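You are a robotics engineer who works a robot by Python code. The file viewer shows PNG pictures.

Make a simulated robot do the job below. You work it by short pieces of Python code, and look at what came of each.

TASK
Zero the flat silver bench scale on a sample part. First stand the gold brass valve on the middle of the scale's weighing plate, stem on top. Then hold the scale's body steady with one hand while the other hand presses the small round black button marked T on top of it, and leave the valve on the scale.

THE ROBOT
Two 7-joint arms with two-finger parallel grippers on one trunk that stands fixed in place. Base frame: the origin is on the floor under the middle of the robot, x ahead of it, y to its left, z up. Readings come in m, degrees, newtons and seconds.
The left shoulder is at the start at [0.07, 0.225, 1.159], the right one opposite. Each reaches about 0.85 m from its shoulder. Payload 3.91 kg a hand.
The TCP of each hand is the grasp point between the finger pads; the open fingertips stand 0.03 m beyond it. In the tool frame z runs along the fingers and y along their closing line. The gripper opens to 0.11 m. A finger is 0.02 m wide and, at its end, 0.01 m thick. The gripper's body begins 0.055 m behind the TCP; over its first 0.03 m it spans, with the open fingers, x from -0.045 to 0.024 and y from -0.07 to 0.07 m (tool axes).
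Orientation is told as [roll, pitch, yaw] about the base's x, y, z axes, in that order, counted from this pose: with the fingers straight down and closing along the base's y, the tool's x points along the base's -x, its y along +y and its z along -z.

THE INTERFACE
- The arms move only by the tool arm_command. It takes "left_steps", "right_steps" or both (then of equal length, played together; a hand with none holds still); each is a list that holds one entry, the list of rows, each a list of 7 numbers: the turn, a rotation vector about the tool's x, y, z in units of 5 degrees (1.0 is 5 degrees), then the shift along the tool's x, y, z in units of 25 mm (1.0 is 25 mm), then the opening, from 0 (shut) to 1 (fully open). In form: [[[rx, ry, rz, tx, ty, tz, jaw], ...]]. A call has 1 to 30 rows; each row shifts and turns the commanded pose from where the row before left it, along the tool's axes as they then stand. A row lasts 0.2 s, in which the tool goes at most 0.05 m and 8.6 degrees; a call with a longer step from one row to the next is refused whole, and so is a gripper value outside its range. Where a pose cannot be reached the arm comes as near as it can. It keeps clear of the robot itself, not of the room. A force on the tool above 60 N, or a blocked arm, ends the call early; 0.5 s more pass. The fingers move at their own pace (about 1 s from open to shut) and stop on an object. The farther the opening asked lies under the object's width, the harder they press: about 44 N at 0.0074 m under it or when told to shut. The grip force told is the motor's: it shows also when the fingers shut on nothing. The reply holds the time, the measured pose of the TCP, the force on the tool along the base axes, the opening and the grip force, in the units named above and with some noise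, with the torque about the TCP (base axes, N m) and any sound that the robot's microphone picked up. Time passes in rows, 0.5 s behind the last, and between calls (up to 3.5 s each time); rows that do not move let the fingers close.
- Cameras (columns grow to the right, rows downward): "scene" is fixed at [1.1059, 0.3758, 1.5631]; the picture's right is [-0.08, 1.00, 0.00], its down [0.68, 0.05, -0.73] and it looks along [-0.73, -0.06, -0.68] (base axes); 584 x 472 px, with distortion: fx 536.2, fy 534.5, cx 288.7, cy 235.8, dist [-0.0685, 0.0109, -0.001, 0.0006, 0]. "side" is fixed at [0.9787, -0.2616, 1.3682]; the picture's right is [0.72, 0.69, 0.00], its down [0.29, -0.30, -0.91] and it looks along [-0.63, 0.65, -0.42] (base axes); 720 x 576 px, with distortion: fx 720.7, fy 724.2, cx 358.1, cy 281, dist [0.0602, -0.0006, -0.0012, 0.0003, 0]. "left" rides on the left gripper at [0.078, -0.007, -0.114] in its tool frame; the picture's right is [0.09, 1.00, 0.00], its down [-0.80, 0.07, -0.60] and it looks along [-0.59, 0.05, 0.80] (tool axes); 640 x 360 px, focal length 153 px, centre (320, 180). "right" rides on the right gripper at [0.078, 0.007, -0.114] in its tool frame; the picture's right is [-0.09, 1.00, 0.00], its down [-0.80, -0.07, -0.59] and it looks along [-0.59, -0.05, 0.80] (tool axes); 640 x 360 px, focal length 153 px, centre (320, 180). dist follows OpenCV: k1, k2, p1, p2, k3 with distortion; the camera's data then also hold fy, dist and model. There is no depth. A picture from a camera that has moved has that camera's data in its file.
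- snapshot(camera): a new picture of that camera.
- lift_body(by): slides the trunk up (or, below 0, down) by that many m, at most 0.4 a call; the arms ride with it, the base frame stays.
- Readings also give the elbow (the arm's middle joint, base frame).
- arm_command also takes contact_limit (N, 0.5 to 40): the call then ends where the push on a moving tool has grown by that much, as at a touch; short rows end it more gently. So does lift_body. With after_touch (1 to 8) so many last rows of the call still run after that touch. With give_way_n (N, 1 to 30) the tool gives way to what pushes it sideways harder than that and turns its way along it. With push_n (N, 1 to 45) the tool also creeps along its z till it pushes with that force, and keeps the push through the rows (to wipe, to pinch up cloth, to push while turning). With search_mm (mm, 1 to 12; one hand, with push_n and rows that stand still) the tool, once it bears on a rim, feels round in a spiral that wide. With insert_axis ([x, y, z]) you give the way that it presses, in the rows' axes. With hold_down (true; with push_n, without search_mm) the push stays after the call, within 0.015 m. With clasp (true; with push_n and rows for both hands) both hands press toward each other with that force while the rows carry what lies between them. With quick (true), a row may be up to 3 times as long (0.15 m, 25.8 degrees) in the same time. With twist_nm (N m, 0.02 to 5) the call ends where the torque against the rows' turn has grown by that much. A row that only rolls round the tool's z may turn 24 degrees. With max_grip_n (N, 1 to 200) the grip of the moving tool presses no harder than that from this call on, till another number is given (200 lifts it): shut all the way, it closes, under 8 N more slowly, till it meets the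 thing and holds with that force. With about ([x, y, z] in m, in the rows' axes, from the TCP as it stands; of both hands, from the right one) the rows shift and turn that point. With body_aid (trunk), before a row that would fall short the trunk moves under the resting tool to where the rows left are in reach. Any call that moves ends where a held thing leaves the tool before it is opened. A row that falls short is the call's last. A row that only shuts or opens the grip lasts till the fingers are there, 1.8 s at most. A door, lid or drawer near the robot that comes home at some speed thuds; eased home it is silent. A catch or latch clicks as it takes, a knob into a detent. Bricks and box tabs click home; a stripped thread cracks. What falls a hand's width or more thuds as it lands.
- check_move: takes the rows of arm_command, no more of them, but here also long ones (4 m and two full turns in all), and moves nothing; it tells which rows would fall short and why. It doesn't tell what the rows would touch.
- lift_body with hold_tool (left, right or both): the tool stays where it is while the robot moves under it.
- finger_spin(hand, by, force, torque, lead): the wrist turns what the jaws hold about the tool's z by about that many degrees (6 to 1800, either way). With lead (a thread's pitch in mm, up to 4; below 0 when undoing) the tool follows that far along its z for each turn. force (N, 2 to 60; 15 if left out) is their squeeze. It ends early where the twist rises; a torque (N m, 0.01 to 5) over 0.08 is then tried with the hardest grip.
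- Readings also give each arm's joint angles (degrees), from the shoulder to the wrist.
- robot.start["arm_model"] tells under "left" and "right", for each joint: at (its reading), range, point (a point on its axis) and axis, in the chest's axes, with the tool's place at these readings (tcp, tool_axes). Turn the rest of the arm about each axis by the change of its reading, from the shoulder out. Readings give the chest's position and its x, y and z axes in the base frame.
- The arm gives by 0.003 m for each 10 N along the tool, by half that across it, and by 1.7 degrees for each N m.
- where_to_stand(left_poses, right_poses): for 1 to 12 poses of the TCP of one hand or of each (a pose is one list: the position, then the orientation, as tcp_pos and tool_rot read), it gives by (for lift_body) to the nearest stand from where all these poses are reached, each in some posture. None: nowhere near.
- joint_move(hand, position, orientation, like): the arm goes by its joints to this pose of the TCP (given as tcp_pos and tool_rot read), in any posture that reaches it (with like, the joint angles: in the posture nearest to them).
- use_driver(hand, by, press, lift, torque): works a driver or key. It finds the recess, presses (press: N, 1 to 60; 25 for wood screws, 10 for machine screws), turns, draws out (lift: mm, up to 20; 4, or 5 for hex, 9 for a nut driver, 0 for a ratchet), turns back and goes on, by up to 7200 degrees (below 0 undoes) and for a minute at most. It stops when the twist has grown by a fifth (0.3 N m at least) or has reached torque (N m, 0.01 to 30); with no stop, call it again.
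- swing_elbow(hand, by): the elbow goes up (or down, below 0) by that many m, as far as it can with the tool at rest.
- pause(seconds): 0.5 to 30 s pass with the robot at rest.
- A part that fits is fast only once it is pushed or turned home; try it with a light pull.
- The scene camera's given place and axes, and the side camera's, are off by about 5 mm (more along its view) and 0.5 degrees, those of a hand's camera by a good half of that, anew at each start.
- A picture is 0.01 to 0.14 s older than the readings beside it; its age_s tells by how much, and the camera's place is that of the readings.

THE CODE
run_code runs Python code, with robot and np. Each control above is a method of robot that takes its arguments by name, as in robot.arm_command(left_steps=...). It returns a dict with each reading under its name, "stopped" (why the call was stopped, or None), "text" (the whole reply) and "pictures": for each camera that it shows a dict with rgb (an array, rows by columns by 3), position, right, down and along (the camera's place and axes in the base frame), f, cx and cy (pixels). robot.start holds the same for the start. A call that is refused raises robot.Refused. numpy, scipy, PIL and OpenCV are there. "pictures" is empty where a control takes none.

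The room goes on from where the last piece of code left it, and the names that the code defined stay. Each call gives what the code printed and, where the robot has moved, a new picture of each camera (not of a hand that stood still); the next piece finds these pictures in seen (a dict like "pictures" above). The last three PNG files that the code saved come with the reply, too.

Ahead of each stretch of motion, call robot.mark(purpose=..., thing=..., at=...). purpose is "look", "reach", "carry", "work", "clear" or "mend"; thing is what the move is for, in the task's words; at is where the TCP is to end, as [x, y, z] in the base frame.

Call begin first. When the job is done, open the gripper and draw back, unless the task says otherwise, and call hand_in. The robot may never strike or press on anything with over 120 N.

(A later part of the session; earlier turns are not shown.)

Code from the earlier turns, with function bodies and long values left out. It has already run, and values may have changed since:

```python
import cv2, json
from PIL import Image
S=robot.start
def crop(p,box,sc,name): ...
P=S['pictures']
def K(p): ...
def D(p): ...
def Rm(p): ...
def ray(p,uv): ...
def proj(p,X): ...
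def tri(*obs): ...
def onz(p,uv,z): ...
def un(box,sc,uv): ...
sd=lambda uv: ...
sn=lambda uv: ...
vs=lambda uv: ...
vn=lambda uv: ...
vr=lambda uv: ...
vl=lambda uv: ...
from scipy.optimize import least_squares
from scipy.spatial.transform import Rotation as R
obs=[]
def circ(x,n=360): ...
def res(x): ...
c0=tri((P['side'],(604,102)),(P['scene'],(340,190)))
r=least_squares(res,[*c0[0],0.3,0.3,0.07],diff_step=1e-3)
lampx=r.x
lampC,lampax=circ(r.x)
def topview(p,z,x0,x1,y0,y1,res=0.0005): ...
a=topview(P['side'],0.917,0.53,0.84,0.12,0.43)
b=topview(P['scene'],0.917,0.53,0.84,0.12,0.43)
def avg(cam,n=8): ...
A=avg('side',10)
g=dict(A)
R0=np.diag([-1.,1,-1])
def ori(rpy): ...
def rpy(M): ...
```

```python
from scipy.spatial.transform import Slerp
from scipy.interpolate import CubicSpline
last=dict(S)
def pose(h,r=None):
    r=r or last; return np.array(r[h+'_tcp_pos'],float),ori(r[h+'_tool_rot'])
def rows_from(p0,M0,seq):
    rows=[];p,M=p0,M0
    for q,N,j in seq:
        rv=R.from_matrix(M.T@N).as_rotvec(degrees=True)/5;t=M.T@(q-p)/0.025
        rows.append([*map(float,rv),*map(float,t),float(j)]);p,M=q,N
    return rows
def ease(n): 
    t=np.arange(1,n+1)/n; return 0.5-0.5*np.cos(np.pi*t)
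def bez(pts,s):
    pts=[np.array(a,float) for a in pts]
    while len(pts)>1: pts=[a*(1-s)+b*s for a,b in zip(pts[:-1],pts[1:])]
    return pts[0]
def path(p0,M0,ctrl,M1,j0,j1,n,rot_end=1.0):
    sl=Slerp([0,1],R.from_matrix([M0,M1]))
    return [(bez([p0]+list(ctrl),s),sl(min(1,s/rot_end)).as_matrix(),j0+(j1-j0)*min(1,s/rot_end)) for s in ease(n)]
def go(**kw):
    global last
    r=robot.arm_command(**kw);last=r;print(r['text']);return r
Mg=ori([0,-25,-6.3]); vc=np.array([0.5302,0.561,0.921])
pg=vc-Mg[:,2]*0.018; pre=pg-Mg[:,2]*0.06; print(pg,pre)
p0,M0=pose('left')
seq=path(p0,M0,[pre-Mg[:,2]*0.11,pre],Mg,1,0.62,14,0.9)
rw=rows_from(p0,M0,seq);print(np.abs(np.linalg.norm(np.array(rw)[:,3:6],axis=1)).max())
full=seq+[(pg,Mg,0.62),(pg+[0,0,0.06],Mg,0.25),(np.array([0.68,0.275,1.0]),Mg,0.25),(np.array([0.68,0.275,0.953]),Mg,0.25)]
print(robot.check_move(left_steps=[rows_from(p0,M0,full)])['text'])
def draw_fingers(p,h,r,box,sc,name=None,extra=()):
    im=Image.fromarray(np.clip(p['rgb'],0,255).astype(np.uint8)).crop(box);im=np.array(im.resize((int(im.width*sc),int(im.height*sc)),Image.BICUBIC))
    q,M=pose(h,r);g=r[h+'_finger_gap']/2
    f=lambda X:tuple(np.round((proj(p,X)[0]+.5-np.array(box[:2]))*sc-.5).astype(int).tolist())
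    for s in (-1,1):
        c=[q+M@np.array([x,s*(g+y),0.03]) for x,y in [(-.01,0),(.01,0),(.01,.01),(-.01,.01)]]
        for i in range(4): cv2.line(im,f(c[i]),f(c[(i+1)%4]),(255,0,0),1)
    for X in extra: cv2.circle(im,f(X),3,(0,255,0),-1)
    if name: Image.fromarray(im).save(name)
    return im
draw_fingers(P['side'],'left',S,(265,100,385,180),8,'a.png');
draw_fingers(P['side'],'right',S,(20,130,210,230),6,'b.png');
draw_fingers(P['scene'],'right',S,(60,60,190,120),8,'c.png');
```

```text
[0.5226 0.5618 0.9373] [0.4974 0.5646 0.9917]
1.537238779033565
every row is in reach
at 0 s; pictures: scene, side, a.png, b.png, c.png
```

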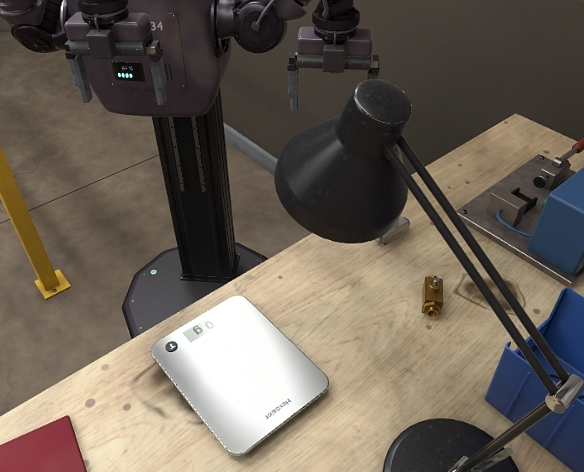

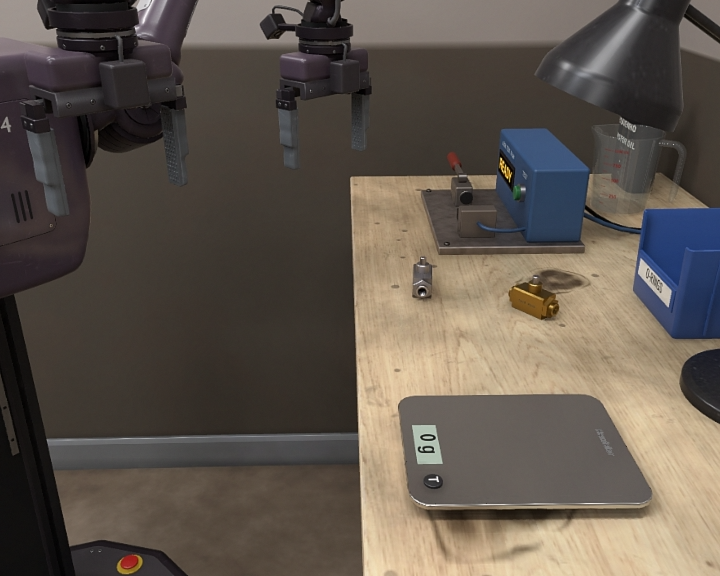

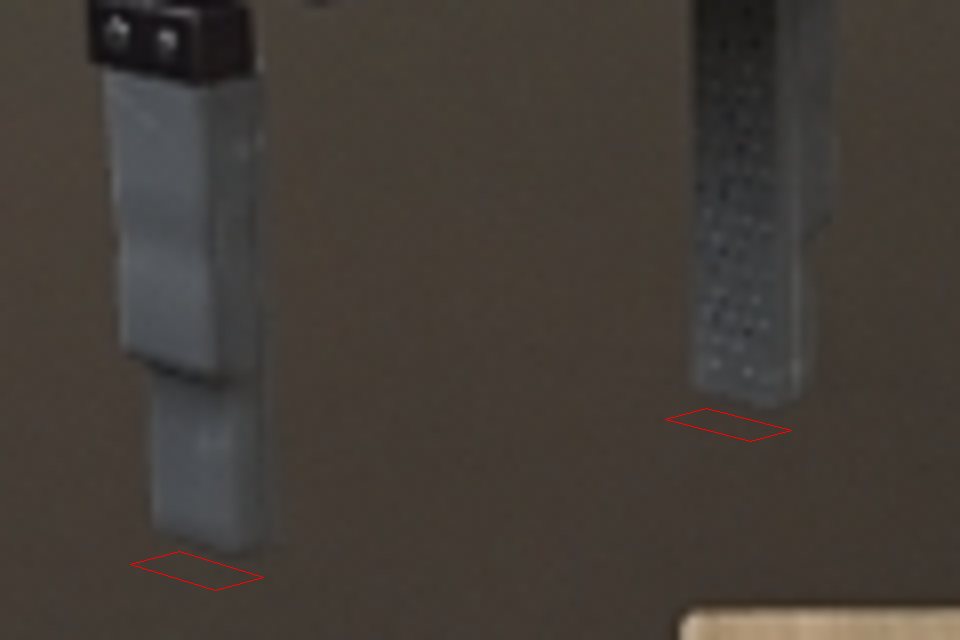

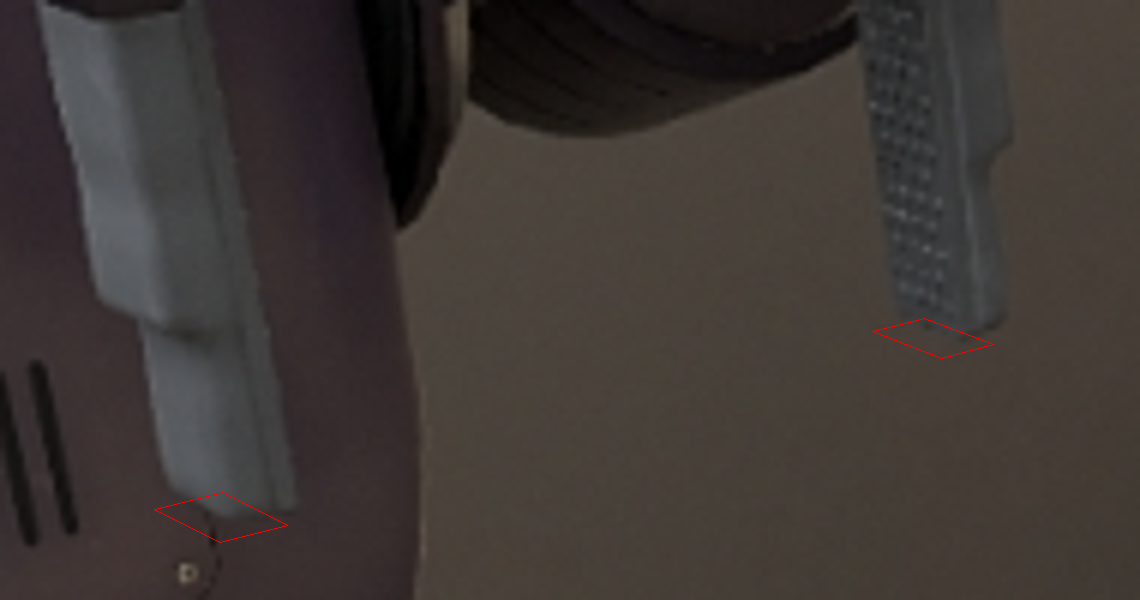

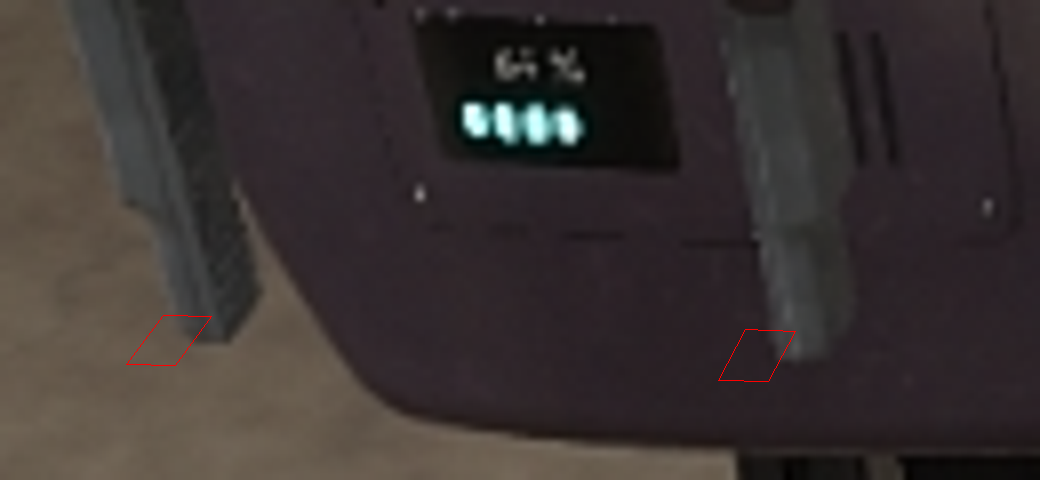

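```python
draw_fingers(P['scene'],'left',S,(270,60,390,120),8,'a.png');
def fc(h,r,s,x,y):
    q,M=pose(h,r);return q+M@np.array([x,s*(r[h+'_finger_gap']/2+y),0.03])
known=[]
def addk(cam,X,duv): known.append((cam,X,proj(P[cam],X)[0]+np.array(duv)))
addk('side',fc('left',S,-1,0,.005),(20/8,-36/8))
addk('side',fc('left',S,1,0,.005),(23/8,-33/8))
addk('side',fc('right',S,-1,0,.005),(9/6,-22/6))
addk('side',fc('right',S,1,0,.005),(16/6,-20/6))
addk('scene',fc('right',S,-1,0,.005),(53/8,-22/8))
addk('scene',fc('right',S,1,0,.005),(59/8,-21/8))
ties={'T':[('side',sd((213,440))[1]),('scene',sn((183,330))[1])],
'0':[('side',sd((191,270))[1]),('scene',sn((372,226))[1]),('right',un((340,165),16,(583,368)))],
'g':[('side',sd((188,318))[1]),('scene',sn((314,253))[1]),('right',un((340,165),16,(490,415)))],
'logo':[('side',sd((899,290))[1]),('scene',sn((716,643))[1])],
'stem':[('side',vs((462,210))[1]),('scene',vn((438,240))[1]),('right',vr((413,800))[1])],
'spot':[('side',vs((721,703))[1]),('scene',vn((345,803))[1]),('right',vr((146,858))[1])],
'port':[('side',vs((660,548))[1]),('scene',vn((385,645))[1])],
'stem2':[('side',(422.5,258)),('right',vr((605,275))[1]),('left',vl((368,312))[1])],
}
def adj(p,x):
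    q=dict(p);M=Rm(p);N=R.from_rotvec(np.radians(x[:3])).as_matrix()@M
    q['right'],q['down'],q['along']=N;q['position']=np.array(p['position'])+M.T@(x[3:]/1000);return q
cams=['side','scene','left','right'];views={c:(c,P[c]) for c in cams}
def bundle():
    names=list(ties)
    X0=[tri(*[(views[v][1],uv) for v,uv in ties[n]])[0] for n in names]
    def f(x):
        V={v:adj(p,x[6*cams.index(c):6*cams.index(c)+6]) for v,(c,p) in views.items()};o=[]
        for i,c in enumerate(cams):
            k=1 if i<2 else .6;o+=list(x[6*i:6*i+6]/(k*np.array([.35,.35,.35,3,3,5])))
        for v,X,uv in known:o+=list((proj(V[v],X)[0]-uv)/0.7)
        for i,n in enumerate(names):
            for v,uv in ties[n]:o+=list((proj(V[v],x[24+3*i:27+3*i]/1000)[0]-np.array(uv))/0.5)
        return o
    r=least_squares(f,np.r_[np.zeros(24),np.ravel(X0)*1000]);x=r.x
    print('cost',r.cost,'max',np.abs(r.fun).max());print(x[:24].reshape(4,6))
    for i,n in enumerate(names):print(n,x[24+3*i:27+3*i]/1000)
    return {c:x[6*i:6*i+6] for i,c in enumerate(cams)},{n:x[24+3*i:27+3*i]/1000 for i,n in enumerate(names)}
cal,pts=bundle()
```

```text
cost 10.662654355801967 max 1.3784856686993836
[[ 0.2186  0.2779 -0.2338  0.2795  1.5556  2.942 ]
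 [ 0.1282  0.4825  0.2137 -3.9704  0.1742  3.8655]
 [ 0.0743 -0.1451 -0.0491  1.6769  0.9935 -1.1036]
 [ 0.1232 -0.0941  0.0888  1.5195  0.1181  2.7783]]
T [0.663  0.1619 0.9198]
0 [0.619  0.2088 0.9179]
g [0.6304 0.1934 0.9181]
logo [0.7474 0.3252 0.9162]
stem [0.5302 0.5496 0.9516]
spot [0.5812 0.5411 0.8988]
port [0.5678 0.5449 0.9155]
stem2 [0.3777 0.4946 0.9506]
at 0 s; pictures: a.png
```

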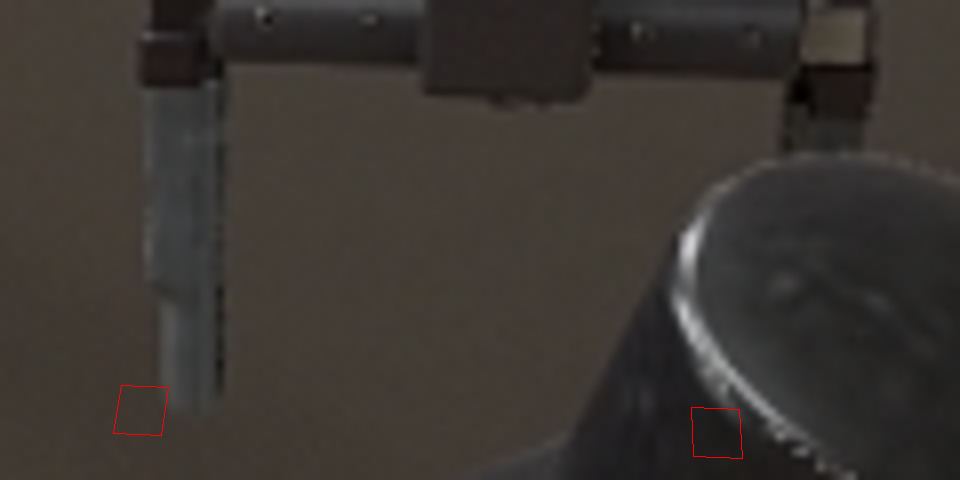

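```python
addk('scene',fc('left',S,-1,0,.005),(51/8,-22/8))
cal,pts=bundle()
vc=np.array([pts['stem'][0],pts['stem'][1],0.919])
pg=vc-Mg[:,2]*0.018; pre=pg-Mg[:,2]*0.06; print(pg,pre)
p0,M0=pose('left')
seq=path(p0,M0,[pre-Mg[:,2]*0.11,pre],Mg,1,0.62,14,0.9)
robot.mark(purpose='reach',thing='gold brass valve',at=pg.tolist())
r1=go(left_steps=[rows_from(p0,M0,seq)])
```

```text
cost 11.81312305767613 max 1.3750234201870728
[[ 0.2397  0.285  -0.255   0.6208  1.508   1.9547]
 [ 0.1661  0.4813  0.1752 -3.5252  0.1556  3.0588]
 [ 0.0687 -0.1556 -0.049   1.7885  0.9298 -1.2382]
 [ 0.1159 -0.0947  0.0946  1.5557  0.0448  2.917 ]]
T [0.6632 0.162  0.9192]
0 [0.6192 0.209  0.9173]
g [0.6306 0.1935 0.9175]
logo [0.7479 0.3255 0.9157]
stem [0.5304 0.5503 0.9509]
spot [0.5815 0.5418 0.898 ]
port [0.5681 0.5456 0.9147]
stem2 [0.3777 0.495  0.9501]
[0.5228 0.5511 0.9353] [0.4976 0.5539 0.9897]
clock: 4.0
left_tcp_pos: [0.4967, 0.5538, 0.9918]
left_tool_rot: [-0.1, -25.0, -6.5]
left_contact_force: [0.3, -0.5, -0.2]
left_wrist_torque: [0.0, -0.01, -0.01]
left_finger_gap: 0.069
left_finger_force: 0.0
left_joint angles: [-4.4, 116.0, -10.2, 90.9, -46.7, 24.3, 98.6]
left_elbow: [0.0992, 0.4953, 1.2857]
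right_tcp_pos: [0.3733, 0.0498, 1.1813]
right_tool_rot: [0.0, 0.2, 0.0]
right_contact_force: [0.4, 0.3, 0.4]
right_wrist_torque: [-0.01, 0.02, 0.01]
right_finger_gap: 0.1098
right_finger_force: 0.1
right_joint angles: [147.8, 3.1, -102.3, 89.3, -83.7, 57.7, 172.9]
right_elbow: [0.2335, -0.2207, 1.4121]
left joints allow a turn about the tool's z of: [300.0, -80.0]
trunk travel left (down, up): [-0.654, 0.286]
chest position: [0.0036, 0.003, 1.159]
chest axes: [[1.0, 0.0, -0.003], [0.0, 1.0, -0.0025], [0.003, 0.0025, 1.0]]
at 4 s; pictures: scene, left, side
```

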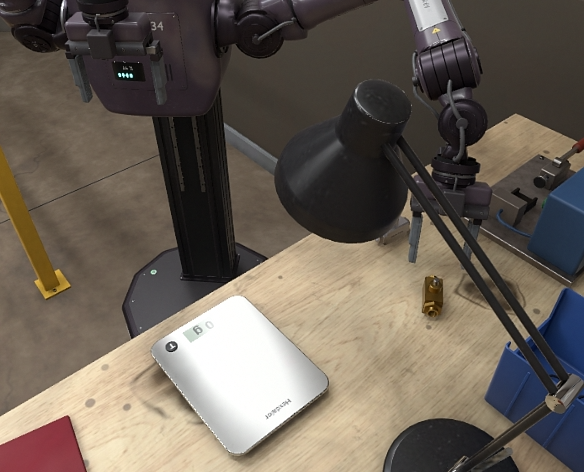

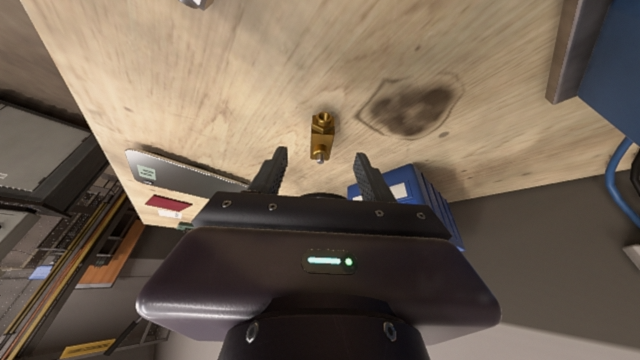

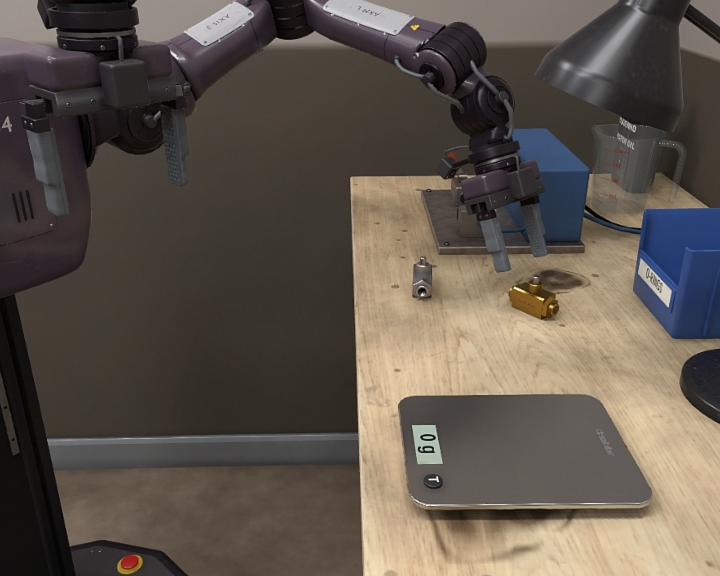

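```python
L1=avg('left',6); P1=dict(seen)
a=draw_fingers(adj(P1['side'],cal['side']),'left',r1,(480,230,570,330),7)
b=draw_fingers(adj(P1['scene'],cal['scene']),'left',r1,(395,230,485,330),7)
Image.fromarray(np.hstack([a,b])).save('a.png')
draw_fingers(adj(L1,cal['left']),'left',r1,(260,100,390,190),9,'b.png',[pts['stem'],pts['spot']]);
im=Image.fromarray(L1['rgb'].astype(np.uint8)).crop((110,135,260,215)).resize((1350,720),Image.BICUBIC).rotate(180);im.save('c.png')
```

```text
at 4 s; pictures: a.png, b.png, c.png
```

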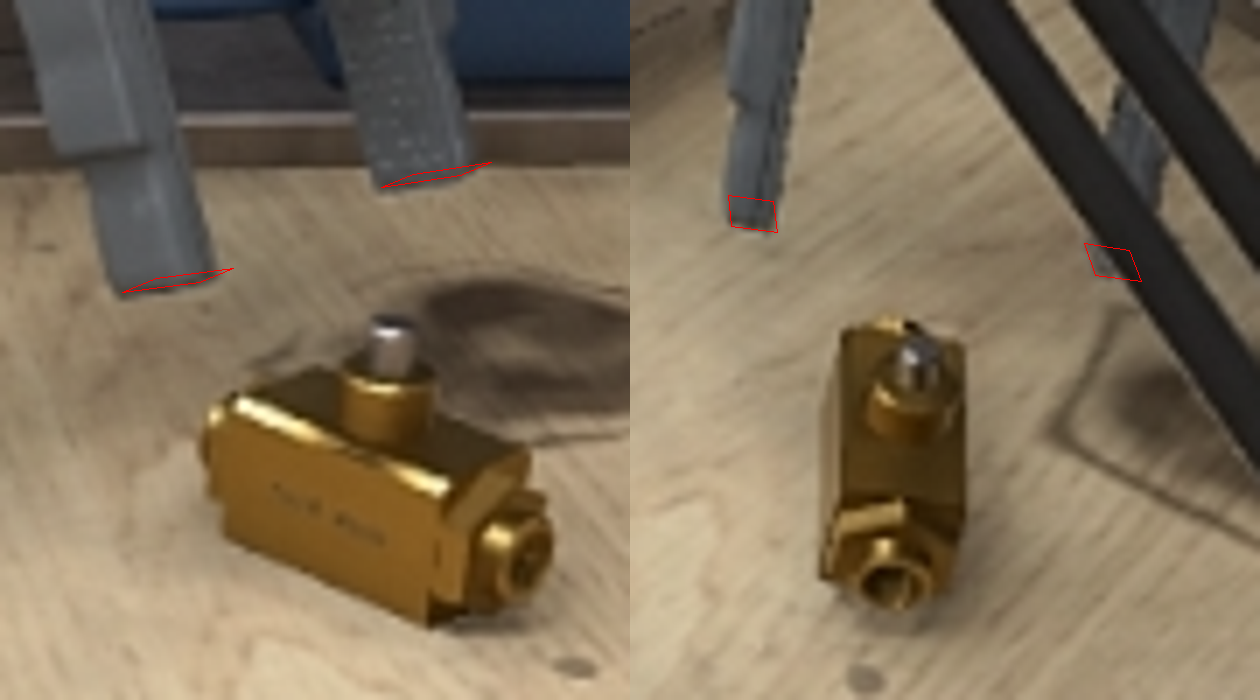

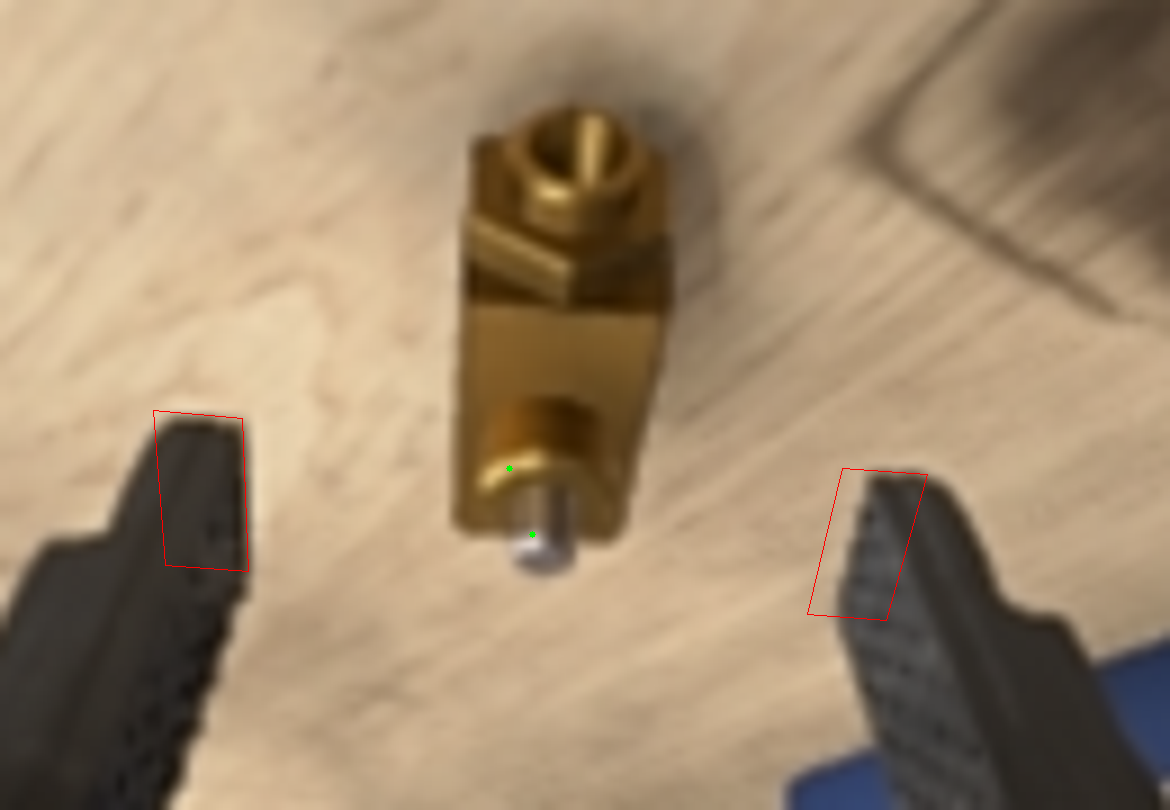

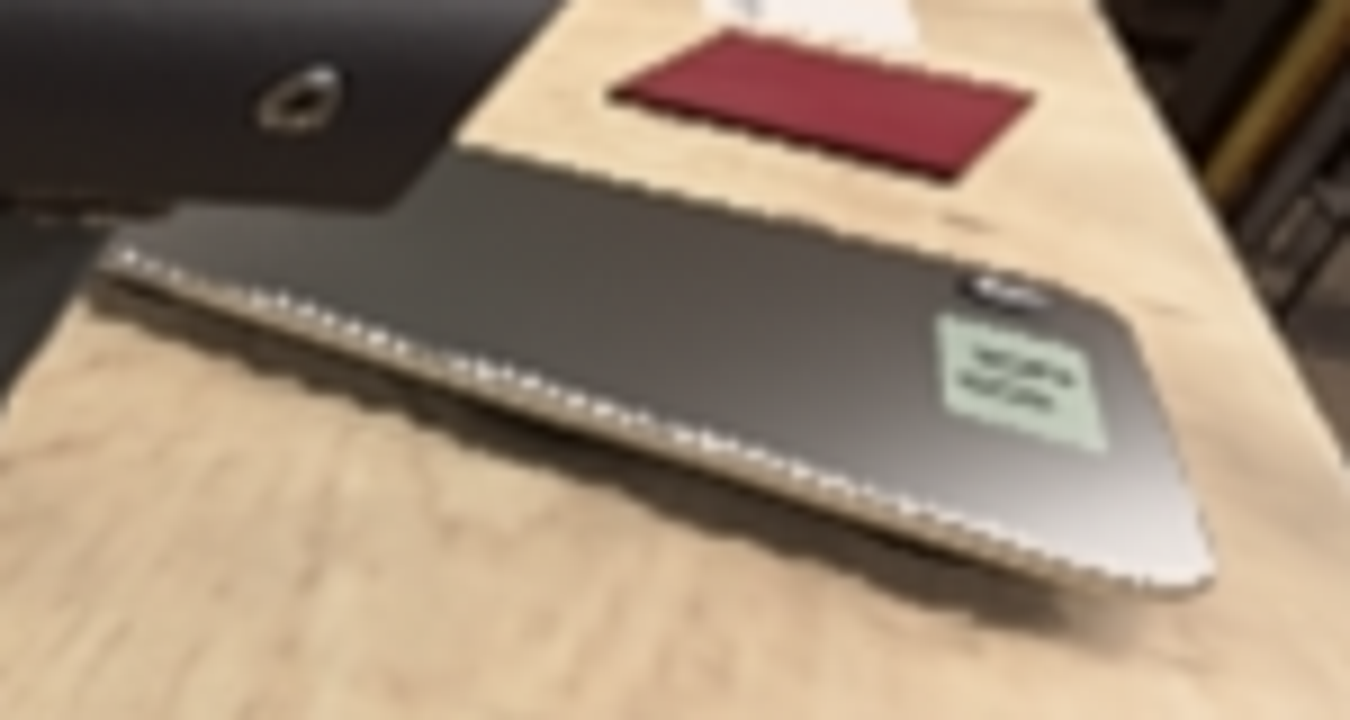

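```python
p0,M0=pose('left')
pg=np.array([0.5240,0.5510,0.9355])
seq=path(p0,M0,[pg],Mg,0.62,0.62,6)
go(left_steps=[rows_from(p0,M0,seq)])
r2=go(left_steps=[[[0,0,0,0,0,0,0.0]]],max_grip_n=35)
L2=avg('left',6)
im=Image.fromarray(np.clip(255*(L2['rgb']/230)**0.7,0,255).astype(np.uint8)).crop((90,170,240,250)).resize((1350,720),Image.BICUBIC).rotate(180);im.save('c.png')
```

```text
clock: 5.5
left_tcp_pos: [0.5244, 0.5506, 0.9344]
left_tool_rot: [-0.1, -24.8, -5.9]
left_contact_force: [-0.2, 0.1, 0.0]
left_wrist_torque: [0.0, -0.02, 0.0]
left_finger_gap: 0.069
left_finger_force: 0.1
left_joint angles: [-23.6, 114.7, 0.6, 86.1, -39.5, 21.4, 101.2]
left_elbow: [0.1388, 0.4997, 1.2673]
right_tcp_pos: [0.3734, 0.0499, 1.1813]
right_tool_rot: [0.0, 0.2, 0.0]
right_contact_force: [-0.4, 0.5, -0.3]
right_wrist_torque: [0.0, 0.01, 0.02]
right_finger_gap: 0.1098
right_finger_force: 0.0
right_joint angles: [147.8, 3.1, -102.2, 89.3, -83.7, 57.7, 172.9]
right_elbow: [0.2335, -0.2207, 1.4121]
left joints allow a turn about the tool's z of: [310.0, -80.0]
trunk travel left (down, up): [-0.654, 0.286]
chest position: [0.0041, 0.0031, 1.159]
chest axes: [[1.0, 0.0, -0.0034], [0.0, 1.0, -0.0026], [0.0034, 0.0026, 1.0]]
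clock: 7.6
left_tcp_pos: [0.5244, 0.551, 0.9341]
left_tool_rot: [0.0, -25.0, -5.9]
left_contact_force: [-0.1, 1.1, -0.2]
left_mean force: [-0.22, 0.16, -0.09]
left_wrist_torque: [0.06, -0.05, 0.03]
left_finger_gap: 0.0278
left_finger_force: 34.9
left_joint angles: [-23.2, 114.4, 0.4, 86.3, -39.5, 21.1, 101.0]
left_elbow: [0.1382, 0.498, 1.2647]
right_tcp_pos: [0.3738, 0.0501, 1.1811]
right_tool_rot: [0.0, 0.2, 0.0]
right_contact_force: [-0.3, -0.6, 0.2]
right_mean force: [0.02, -0.07, -0.04]
right_wrist_torque: [-0.02, -0.01, 0.0]
right_finger_gap: 0.1098
right_finger_force: 0.1
right_joint angles: [147.8, 3.1, -102.2, 89.3, -83.7, 57.7, 172.9]
right_elbow: [0.2335, -0.2207, 1.4121]
left joints allow a turn about the tool's z of: [310.0, -80.0]
trunk travel left (down, up): [-0.654, 0.286]
chest position: [0.004, 0.0021, 1.1589]
chest axes: [[1.0, 0.0, -0.0036], [0.0, 1.0, -0.0027], [0.0036, 0.0027, 1.0]]
at 8 s; pictures: scene, left, side, c.png
```

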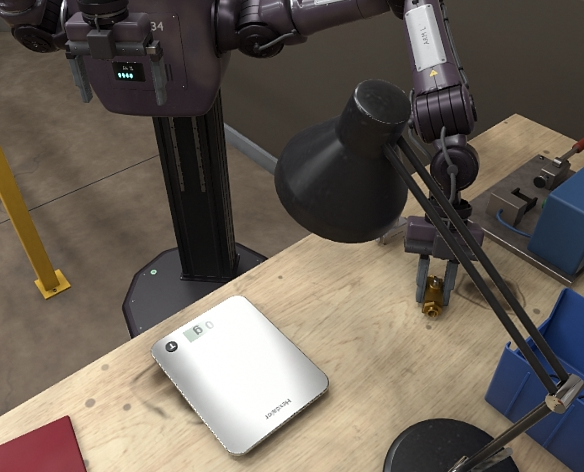

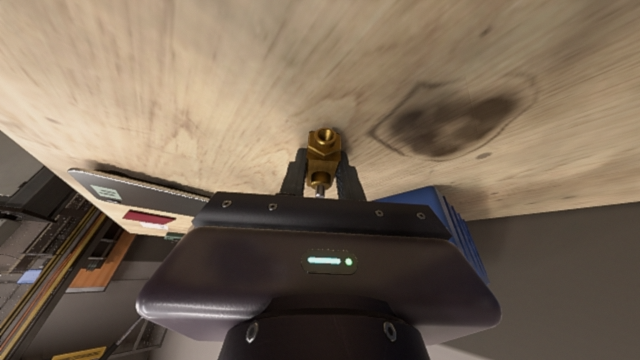

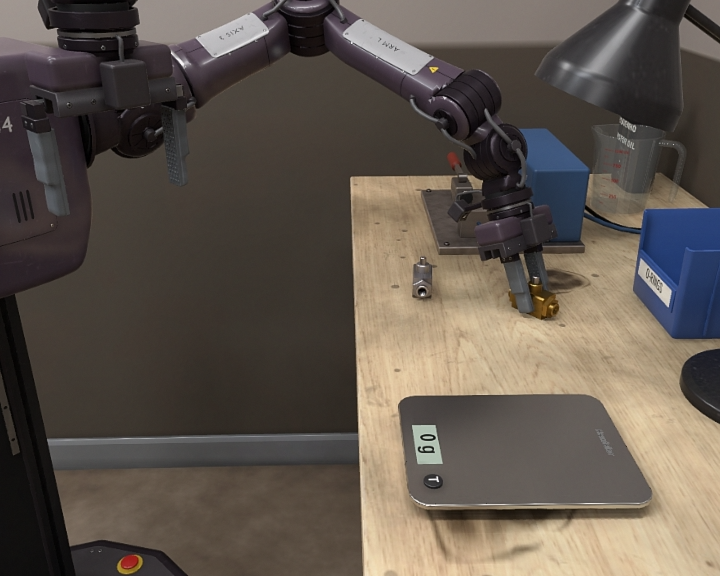

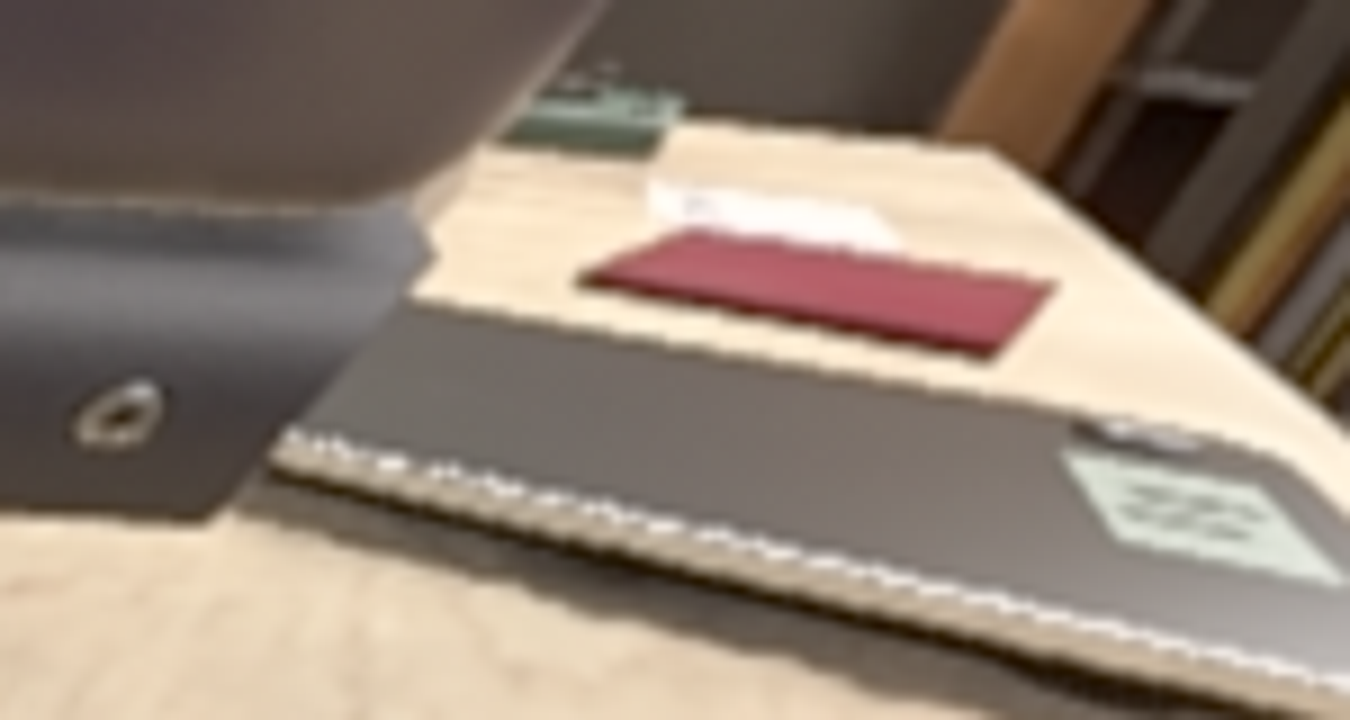

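```python
def lookat(p,target,fov,w=1200,h=600,gam=0.6):
    o=np.array(p['position']);a=np.array(target)-o;a/=np.linalg.norm(a);r=np.cross(a,[0,0,1]);r/=np.linalg.norm(r);d=np.cross(a,r)
    f=w/2/np.tan(np.radians(fov/2));u,v=np.meshgrid(np.arange(w)-w/2,np.arange(h)-h/2)
    Dd=a+u[...,None]/f*r+v[...,None]/f*d
    uv=proj(p,o+Dd.reshape(-1,3)).reshape(h,w,2).astype(np.float32)
    im=cv2.remap(p['rgb'].astype(np.float32),uv[...,0],uv[...,1],cv2.INTER_CUBIC)
    return np.clip(255*(np.clip(im,0,255)/240)**gam,0,255).astype(np.uint8)
Image.fromarray(lookat(L2,[0.63,0.29,0.91],50,h=450)).save('a.png')
views['L1']=('left',L1)
addk('side',fc('left',r1,-1,0,.005),(-12/7,3/7));addk('side',fc('left',r1,1,0,.005),(-12/7,3/7));addk('scene',fc('left',r1,-1,0,.005),(-2/7,0))
ties['stem'].append(('L1',un((260,100),9,(543,553))))
ties['T'].append(('L1',un((110,135),9,(1349-1005,719-288))))
ties['g'].append(('L1',un((110,135),9,(1349-1022,719-366))))
ties['0'].append(('L1',un((110,135),9,(1349-1006,719-395))))
cal,pts=bundle()
Cs=adj(P['side'],cal['side']);Cn=adj(P['scene'],cal['scene'])
zt=0.9165
cs=np.array([onz(Cs,sd(uv)[1],zt) for uv in [(130,104),(820,97),(885,130),(1085,480),(1030,538),(190,542),(112,480),(73,155)]])
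cn=np.array([onz(Cn,sn(uv)[1],zt) for uv in [(110,305),(480,80),(550,88),(960,482),(950,552),(555,858),(465,850),(85,375)]])
for c in (cs,cn): print(cv2.minAreaRect((c[:,:2]*1000).astype(np.float32)))
AM=S['arm_model']
def fk(h,q,r=None):
    r=r or last;m=AM[h];T=np.eye(4);out=[]
    for i in range(7):
        p=np.array(m['point'][i]);out.append((T@np.r_[p,1])[:3])
        Q=R.from_rotvec(np.radians(q[i]-m['at'][i])*np.array(m['axis'][i])).as_matrix();A=np.eye(4);A[:3,:3]=Q;A[:3,3]=p-Q@p;T=T@A
    out.append((T@np.r_[m['tcp'],1])[:3]);C=np.array(r['chest axes']).T
    return np.array(out)@C.T+np.array(r['chest position']),C@T[:3,:3]@np.array(m['tool_axes']).T
print(fk('left',last['left_joint angles']))
```

```text
cost 60.545643176183674 max 4.080972115662657
[[ 0.4259  0.0731  0.7193  1.2945 -3.379  -4.7845]
 [ 0.2577  0.2623  0.7063 -1.934  -1.1422 -6.2796]
 [ 0.1595 -0.348  -0.0984  5.7684  2.9921 -2.2452]
 [ 0.3421 -0.414  -0.0218  2.986   1.2833  1.0059]]
T [0.6681 0.1675 0.921 ]
0 [0.6231 0.2146 0.9187]
g [0.6348 0.199  0.919 ]
logo [0.7532 0.3323 0.9206]
stem [0.5326 0.5568 0.9555]
spot [0.5847 0.5492 0.9028]
port [0.5712 0.5528 0.9198]
stem2 [0.3788 0.5009 0.9525]
((687.8363037109375, 270.58160400390625), (223.9846649169922, 171.2213592529297), 45.83261489868164)
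((688.1749877929688, 267.3095397949219), (220.9290008544922, 169.25534057617188), 45.54484176635742)
(array([[0.071 , 0.1551, 1.1588],
       [0.0711, 0.2251, 1.1588],
       [0.0857, 0.307 , 1.1929],
       [0.1384, 0.4983, 1.2646],
       [0.4055, 0.5323, 1.169 ],
       [0.4424, 0.5552, 1.1079],
       [0.4657, 0.5529, 1.0581],
       [0.5227, 0.5471, 0.9359]]), array([[-0.9004,  0.104 ,  0.4226],
       [ 0.0947,  0.9946, -0.0428],
       [-0.4247,  0.0015, -0.9053]]))
at 8 s; pictures: a.png
```

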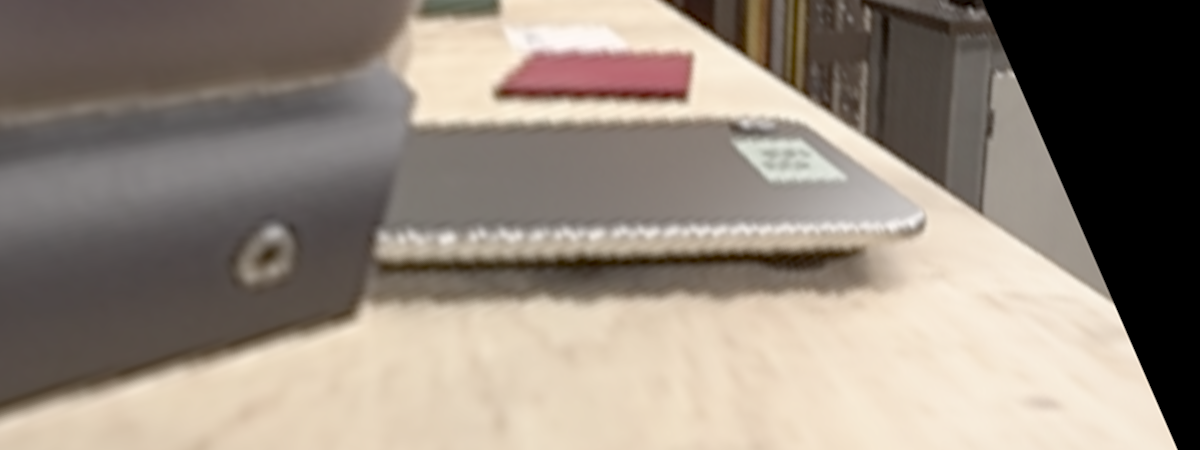

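```python
del known[-3:]
old={'side':np.array([0.2397,0.285,-0.255,0.6208,1.508,1.9547]),'scene':np.array([0.1661,0.4813,0.1752,-3.5252,0.1556,3.0588])}
def addk2(cam,X,duv,c): known.append((cam,X,proj(adj(P[cam],c[cam]),X)[0]+np.array(duv)))
addk2('side',fc('left',r1,-1,0,.005),(-12/7,3/7),old);addk2('side',fc('left',r1,1,0,.005),(-12/7,3/7),old);addk2('scene',fc('left',r1,-1,0,.005),(-2/7,0),old)
cal,pts=bundle()
Cs=adj(P['side'],cal['side']);Cn=adj(P['scene'],cal['scene'])
zt=(pts['0'][2]+pts['logo'][2])/2
cs=np.array([onz(Cs,sd(uv)[1],zt) for uv in [(130,104),(820,97),(885,130),(1085,480),(1030,538),(190,542),(112,480),(73,155)]])
cn=np.array([onz(Cn,sn(uv)[1],zt) for uv in [(110,305),(480,80),(550,88),(960,482),(950,552),(555,858),(465,850),(85,375)]])
for c in (cs,cn): print(cv2.minAreaRect((c[:,:2]*1000).astype(np.float32)))
sc=(cs.mean(0)+cn.mean(0))/2;print(sc)
ub=np.array([np.cos(np.radians(45.6)),np.sin(np.radians(45.6)),0]);ul=np.array([-ub[1],ub[0],0])
print('button in scale frame',(pts['T']-sc)@ub,(pts['T']-sc)@ul)
p0,M0=pose('left')
off=np.array([pts['stem'][0]-p0[0],-0.0007,0]);print(off)
pp=sc+ub*0.005-off;pp[2]=p0[2]+0.018
above=pp+[0,0,0.012]
seq=path(p0,M0,[p0+[0,0,0.08],(p0+pp)/2+[-0.06,-0.06,0.05],above+[0,0,0.05],above],Mg,0,0,20)
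rw=rows_from(p0,M0,seq);print(np.linalg.norm(np.array(rw)[:,3:6],axis=1).max())
print(robot.check_move(left_steps=[rw])['text'])
lc=lampC+[0.001,-0.008,-0.003]
for q,M,j in seq:
    w=q-M[:,2]*0.19;w2=q-M[:,2]*0.26
    print(q,round(np.linalg.norm(lc-w,axis=1).min(),3),round(np.linalg.norm(lc-w2,axis=1).min(),3))
```

```text
cost 16.115606920760076 max 1.4141288561394845
[[ 0.3224  0.2001 -0.0834  0.3303  0.1098 -0.0675]
 [ 0.1896  0.461   0.2065 -3.3831  0.2185  1.2451]
 [ 0.1402 -0.1658 -0.1005  1.1963  0.63   -2.4236]
 [ 0.1905 -0.127   0.0316  1.6252  0.4429  2.8707]]
T [0.6649 0.1625 0.92  ]
0 [0.6204 0.2096 0.9175]
g [0.6319 0.194  0.9179]
logo [0.7496 0.3262 0.9169]
stem [0.5321 0.551  0.9522]
spot [0.5831 0.5425 0.8991]
port [0.5698 0.5462 0.9159]
stem2 [0.3786 0.4957 0.9503]
((686.9873046875, 260.80999755859375), (218.6982879638672, 168.5847930908203), 44.99177169799805)
((686.6643676757812, 262.1847839355469), (219.70822143554688, 167.61009216308594), 45.26959228515625)
[0.6869 0.2617 0.9172]
button in scale frame -0.08622091882983554 -0.05371077583535347
[ 0.0077 -0.0007  0.    ]
1.5377189215125064
every row is in reach
[0.5244 0.551  0.936 ] 0.247 0.249
[0.5245 0.5503 0.9416] 0.244 0.247
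[0.5248 0.5476 0.9498] 0.239 0.244
[0.5258 0.541  0.9596] 0.231 0.238
[0.528  0.5288 0.9696] 0.219 0.229
[0.5322 0.51   0.9789] 0.203 0.215
[0.5392 0.4847 0.9865] 0.184 0.197
[0.5496 0.454  0.9923] 0.163 0.176
[0.5637 0.4202 0.9961] 0.142 0.154
[0.581  0.386  0.9981] 0.125 0.133
[0.6006 0.3539 0.9985] 0.113 0.115
[0.6207 0.3261 0.9973] 0.108 0.102
[0.6396 0.3039 0.9947] 0.107 0.094
[0.6557 0.2877 0.9907] 0.11 0.09
[0.6679 0.2769 0.9856] 0.114 0.089
[0.676  0.2706 0.9797] 0.118 0.089
[0.6804 0.2675 0.9738] 0.123 0.091
[0.6822 0.2663 0.9687] 0.127 0.093
[0.6827 0.266  0.9653] 0.13 0.095
[0.6827 0.266  0.9641] 0.131 0.096
at 8 s; pictures: scene, side
```

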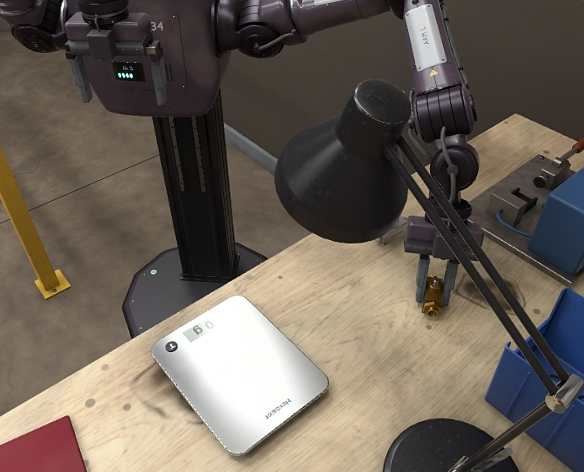

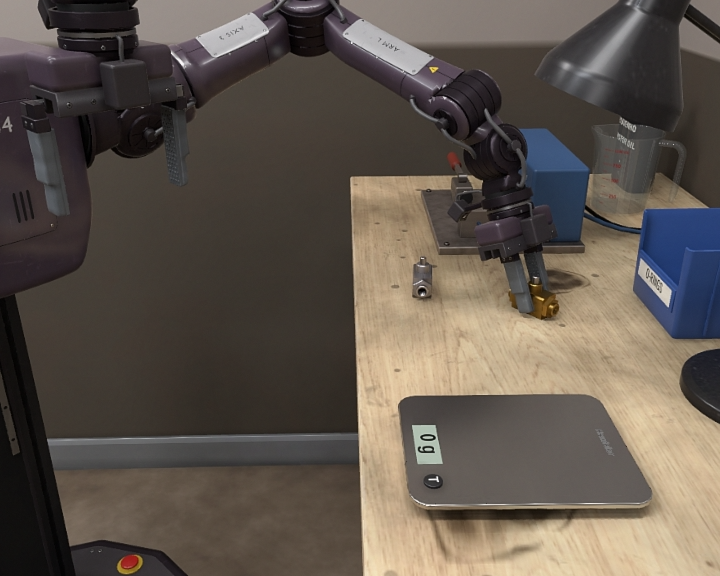

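```python
def ik(h,p,M,q0):
    rg=np.array(AM[h]['range']);q0=np.clip(np.array(q0,float),rg[:,0]+.01,rg[:,1]-.01)
    def f(q):
        J,N=fk(h,q);return np.r_[(J[-1]-p)*1000,R.from_matrix(N.T@M).as_rotvec(degrees=True)*3,(q-q0)*0.02]
    r=least_squares(f,q0,bounds=(rg[:,0],rg[:,1]));return r.x,np.abs(r.fun[:6]).max()
Mp=ori([0,-25,12])
offp=R.from_euler('z',18,degrees=True).apply(off)
pp=sc+ub*0.004-offp;pp[2]=p0[2]+0.018
above=pp+[0,0,0.010]
seq=path(p0,M0,[p0+[0,0,0.07],np.array([0.50,0.31,0.97]),above+[-0.02,-0.005,0.03],above],Mp,0,0,20,0.85)
rw=rows_from(p0,M0,seq);print(np.linalg.norm(np.array(rw)[:,3:6],axis=1).max())
print(robot.check_move(left_steps=[rw])['text'])
q=last['left_joint angles']
for p,M,j in seq:
    q,e=ik('left',p,M,q);J,_=fk('left',q)
    print(p,J[4],[round(np.linalg.norm(lc-J[i],axis=1).min(),3) for i in (3,4,5)],round(e,2))
```

```text
1.5473556432414373
left hand would fall short: row 17, 18 (row 17: joint 1, 2 at its end (1 is at the shoulder); short by 0.003 m and 0.0 degrees; another posture of the arm reaches the last pose; with body_aid the robot looks for a place from which the rows are in reach)
[0.5244 0.5509 0.9358] [0.4076 0.5351 1.1688] [np.float64(0.474), np.float64(0.243), np.float64(0.247)] 0.0
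[0.5243 0.5502 0.9406] [0.4075 0.5337 1.1735] [np.float64(0.476), np.float64(0.241), np.float64(0.245)] 0.0
[0.5241 0.547  0.9476] [0.4072 0.5297 1.1805] [np.float64(0.478), np.float64(0.238), np.float64(0.24)] 0.0
[0.5238 0.5393 0.9557] [0.4066 0.5215 1.1888] [np.float64(0.481), np.float64(0.233), np.float64(0.232)] 0.0
[0.5237 0.5251 0.9636] [0.4061 0.5074 1.1971] [np.float64(0.484), np.float64(0.226), np.float64(0.221)] 0.0
[0.5246 0.5036 0.9704] [0.4065 0.4864 1.2044] [np.float64(0.484), np.float64(0.217), np.float64(0.208)] 0.0
[0.5277 0.4751 0.9755] [0.4091 0.4585 1.21  ] [np.float64(0.48), np.float64(0.206), np.float64(0.193)] 0.0
[0.534  0.4413 0.9789] [0.4152 0.4251 1.2138] [np.float64(0.468), np.float64(0.193), np.float64(0.178)] 0.0
[0.5446 0.405  0.9807] [0.4255 0.3883 1.2158] [np.float64(0.448), np.float64(0.181), np.float64(0.165)] 0.0
[0.5595 0.3693 0.9813] [0.4402 0.3511 1.2163] [np.float64(0.423), np.float64(0.169), np.float64(0.156)] 0.0
[0.5783 0.3372 0.9811] [0.4585 0.3166 1.2157] [np.float64(0.395), np.float64(0.161), np.float64(0.149)] 0.0
[0.5992 0.3106 0.9803] [0.4788 0.287  1.2141] [np.float64(0.37), np.float64(0.155), np.float64(0.146)] 0.0
[0.6205 0.2906 0.9789] [0.4993 0.2636 1.2116] [np.float64(0.348), np.float64(0.151), np.float64(0.144)] 0.0
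[0.64   0.2769 0.9769] [0.5207 0.2476 1.2106] [np.float64(0.325), np.float64(0.145), np.float64(0.143)] 0.0
[0.656  0.2687 0.9742] [0.5399 0.2386 1.2099] [np.float64(0.307), np.float64(0.139), np.float64(0.143)] 0.01
[0.6678 0.2645 0.9711] [0.554  0.2362 1.2084] [np.float64(0.295), np.float64(0.132), np.float64(0.143)] 0.01
[0.6755 0.2629 0.9678] [0.5597 0.2376 1.2053] [np.float64(0.291), np.float64(0.129), np.float64(0.144)] 1.24
[0.6797 0.2626 0.9649] [0.5602 0.2398 1.2016] [np.float64(0.291), np.float64(0.129), np.float64(0.145)] 2.78
[0.6816 0.2627 0.9628] [0.5603 0.2411 1.1993] [np.float64(0.291), np.float64(0.128), np.float64(0.146)] 3.47
[0.6822 0.2629 0.9621] [0.5604 0.2415 1.1984] [np.float64(0.291), np.float64(0.128), np.float64(0.146)] 3.66
at 8 s; pictures: scene, side
```

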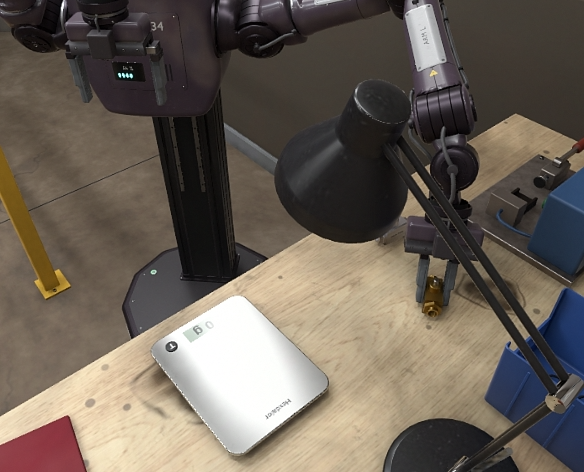

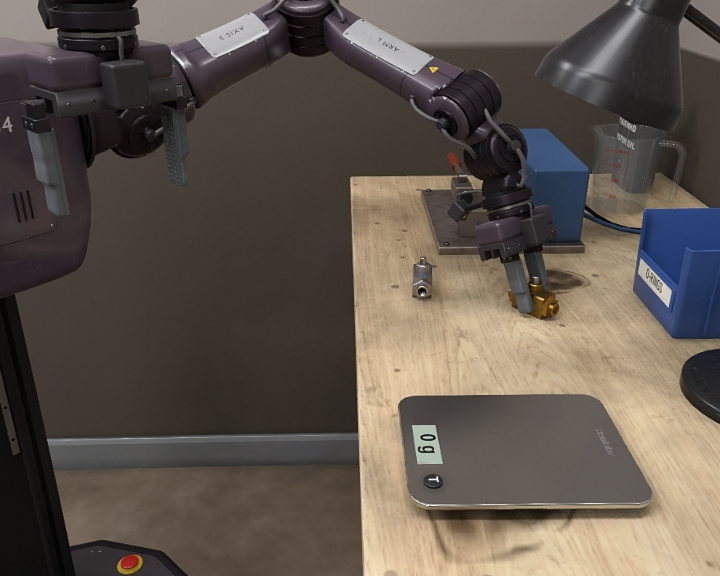

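```python
corner=sc-0.1095*ub+0.084*ul;print(corner)
def carry(yaw):
    Mp=ori([0,-25,yaw]);offp=R.from_euler('z',yaw+6,degrees=True).apply(off)
    pp=sc+ub*0.003-offp;pp[2]=p0[2]+0.018;above=pp+[0,0,0.010]
    return Mp,pp,path(p0,M0,[p0+[0,0,0.07],np.array([0.50,0.31,0.97]),above+[-0.02,-0.005,0.03],above],Mp,0,0,20,0.85)
for yaw in (-6,0,5):
    Mp,pp,seq=carry(yaw)
    Mh=ori([0,-25,0.5])
    full=seq+[(pp-[0,0,0.004],Mp,0),(pp+[-0.03,0,0.06],Mp,0.5),(np.array([0.55,0.242,0.98]),Mh,0.5),(np.array([0.555,0.242,0.935]),Mh,0.5)]
    print(yaw,robot.check_move(left_steps=[rows_from(p0,M0,full)])['text'])
    q=last['left_joint angles']
    for i,(p,M,j) in enumerate(full):
        q,e=ik('left',p,M,q);J,_=fk('left',q)
        if i>11 and yaw==0: print(np.round(q),J[3],J[4],[round(float(np.linalg.norm(lc-J[i],axis=1).min()),3) for i in (4,5)],round(e,2))
```

```text
[0.5503 0.2423 0.9172]
-6 every row is in reach
0 every row is in reach
[-45. 144.  30.  93. -41.  14. 143.] [0.2577 0.3944 1.3227] [0.4954 0.2821 1.2108] [0.144, 0.138] 0.0
[-48. 147.  32.  88. -42.  15. 144.] [0.2749 0.3797 1.3167] [0.5139 0.2671 1.2079] [0.139, 0.136] 0.0
[-54. 147.  39.  83. -46.  14. 142.] [0.2889 0.378  1.2986] [0.5313 0.2582 1.2063] [0.132, 0.135] 0.0
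[-58. 147.  45.  79. -50.  13. 138.] [0.2988 0.3768 1.2833] [0.5445 0.2543 1.2042] [0.127, 0.135] 0.0
[-61. 147.  48.  76. -52.  12. 136.] [0.3051 0.3761 1.272 ] [0.5532 0.2531 1.2018] [0.123, 0.136] 0.0
[-63. 147.  50.  75. -53.  11. 135.] [0.3086 0.3757 1.2651] [0.5582 0.2532 1.1994] [0.121, 0.137] 0.0
[-64. 147.  51.  74. -53.  11. 134.] [0.3102 0.3755 1.2617] [0.5605 0.2536 1.1977] [0.12, 0.138] 0.0
[-64. 147.  52.  74. -53.  11. 134.] [0.3106 0.3754 1.2608] [0.5611 0.2537 1.197 ] [0.12, 0.138] 0.0
[-66. 147.  51.  74. -52.  10. 134.] [0.3129 0.3758 1.2546] [0.5618 0.2547 1.1836] [0.126, 0.15] 0.0
[-56. 143.  53.  82. -59.  11. 135.] [0.2849 0.394  1.2859] [0.5306 0.2536 1.2466] [0.128, 0.114] 0.0
[-52. 131.  53. 109. -62.  -0. 148.] [0.2425 0.4409 1.2788] [0.4383 0.2412 1.2203] [0.211, 0.208] 0.01
[-57. 132.  51. 108. -57.  -5. 147.] [0.256 0.438 1.263] [0.4478 0.2444 1.1771] [0.212, 0.229] 0.0
5 every row is in reach
at 8 s; pictures: scene, side
```

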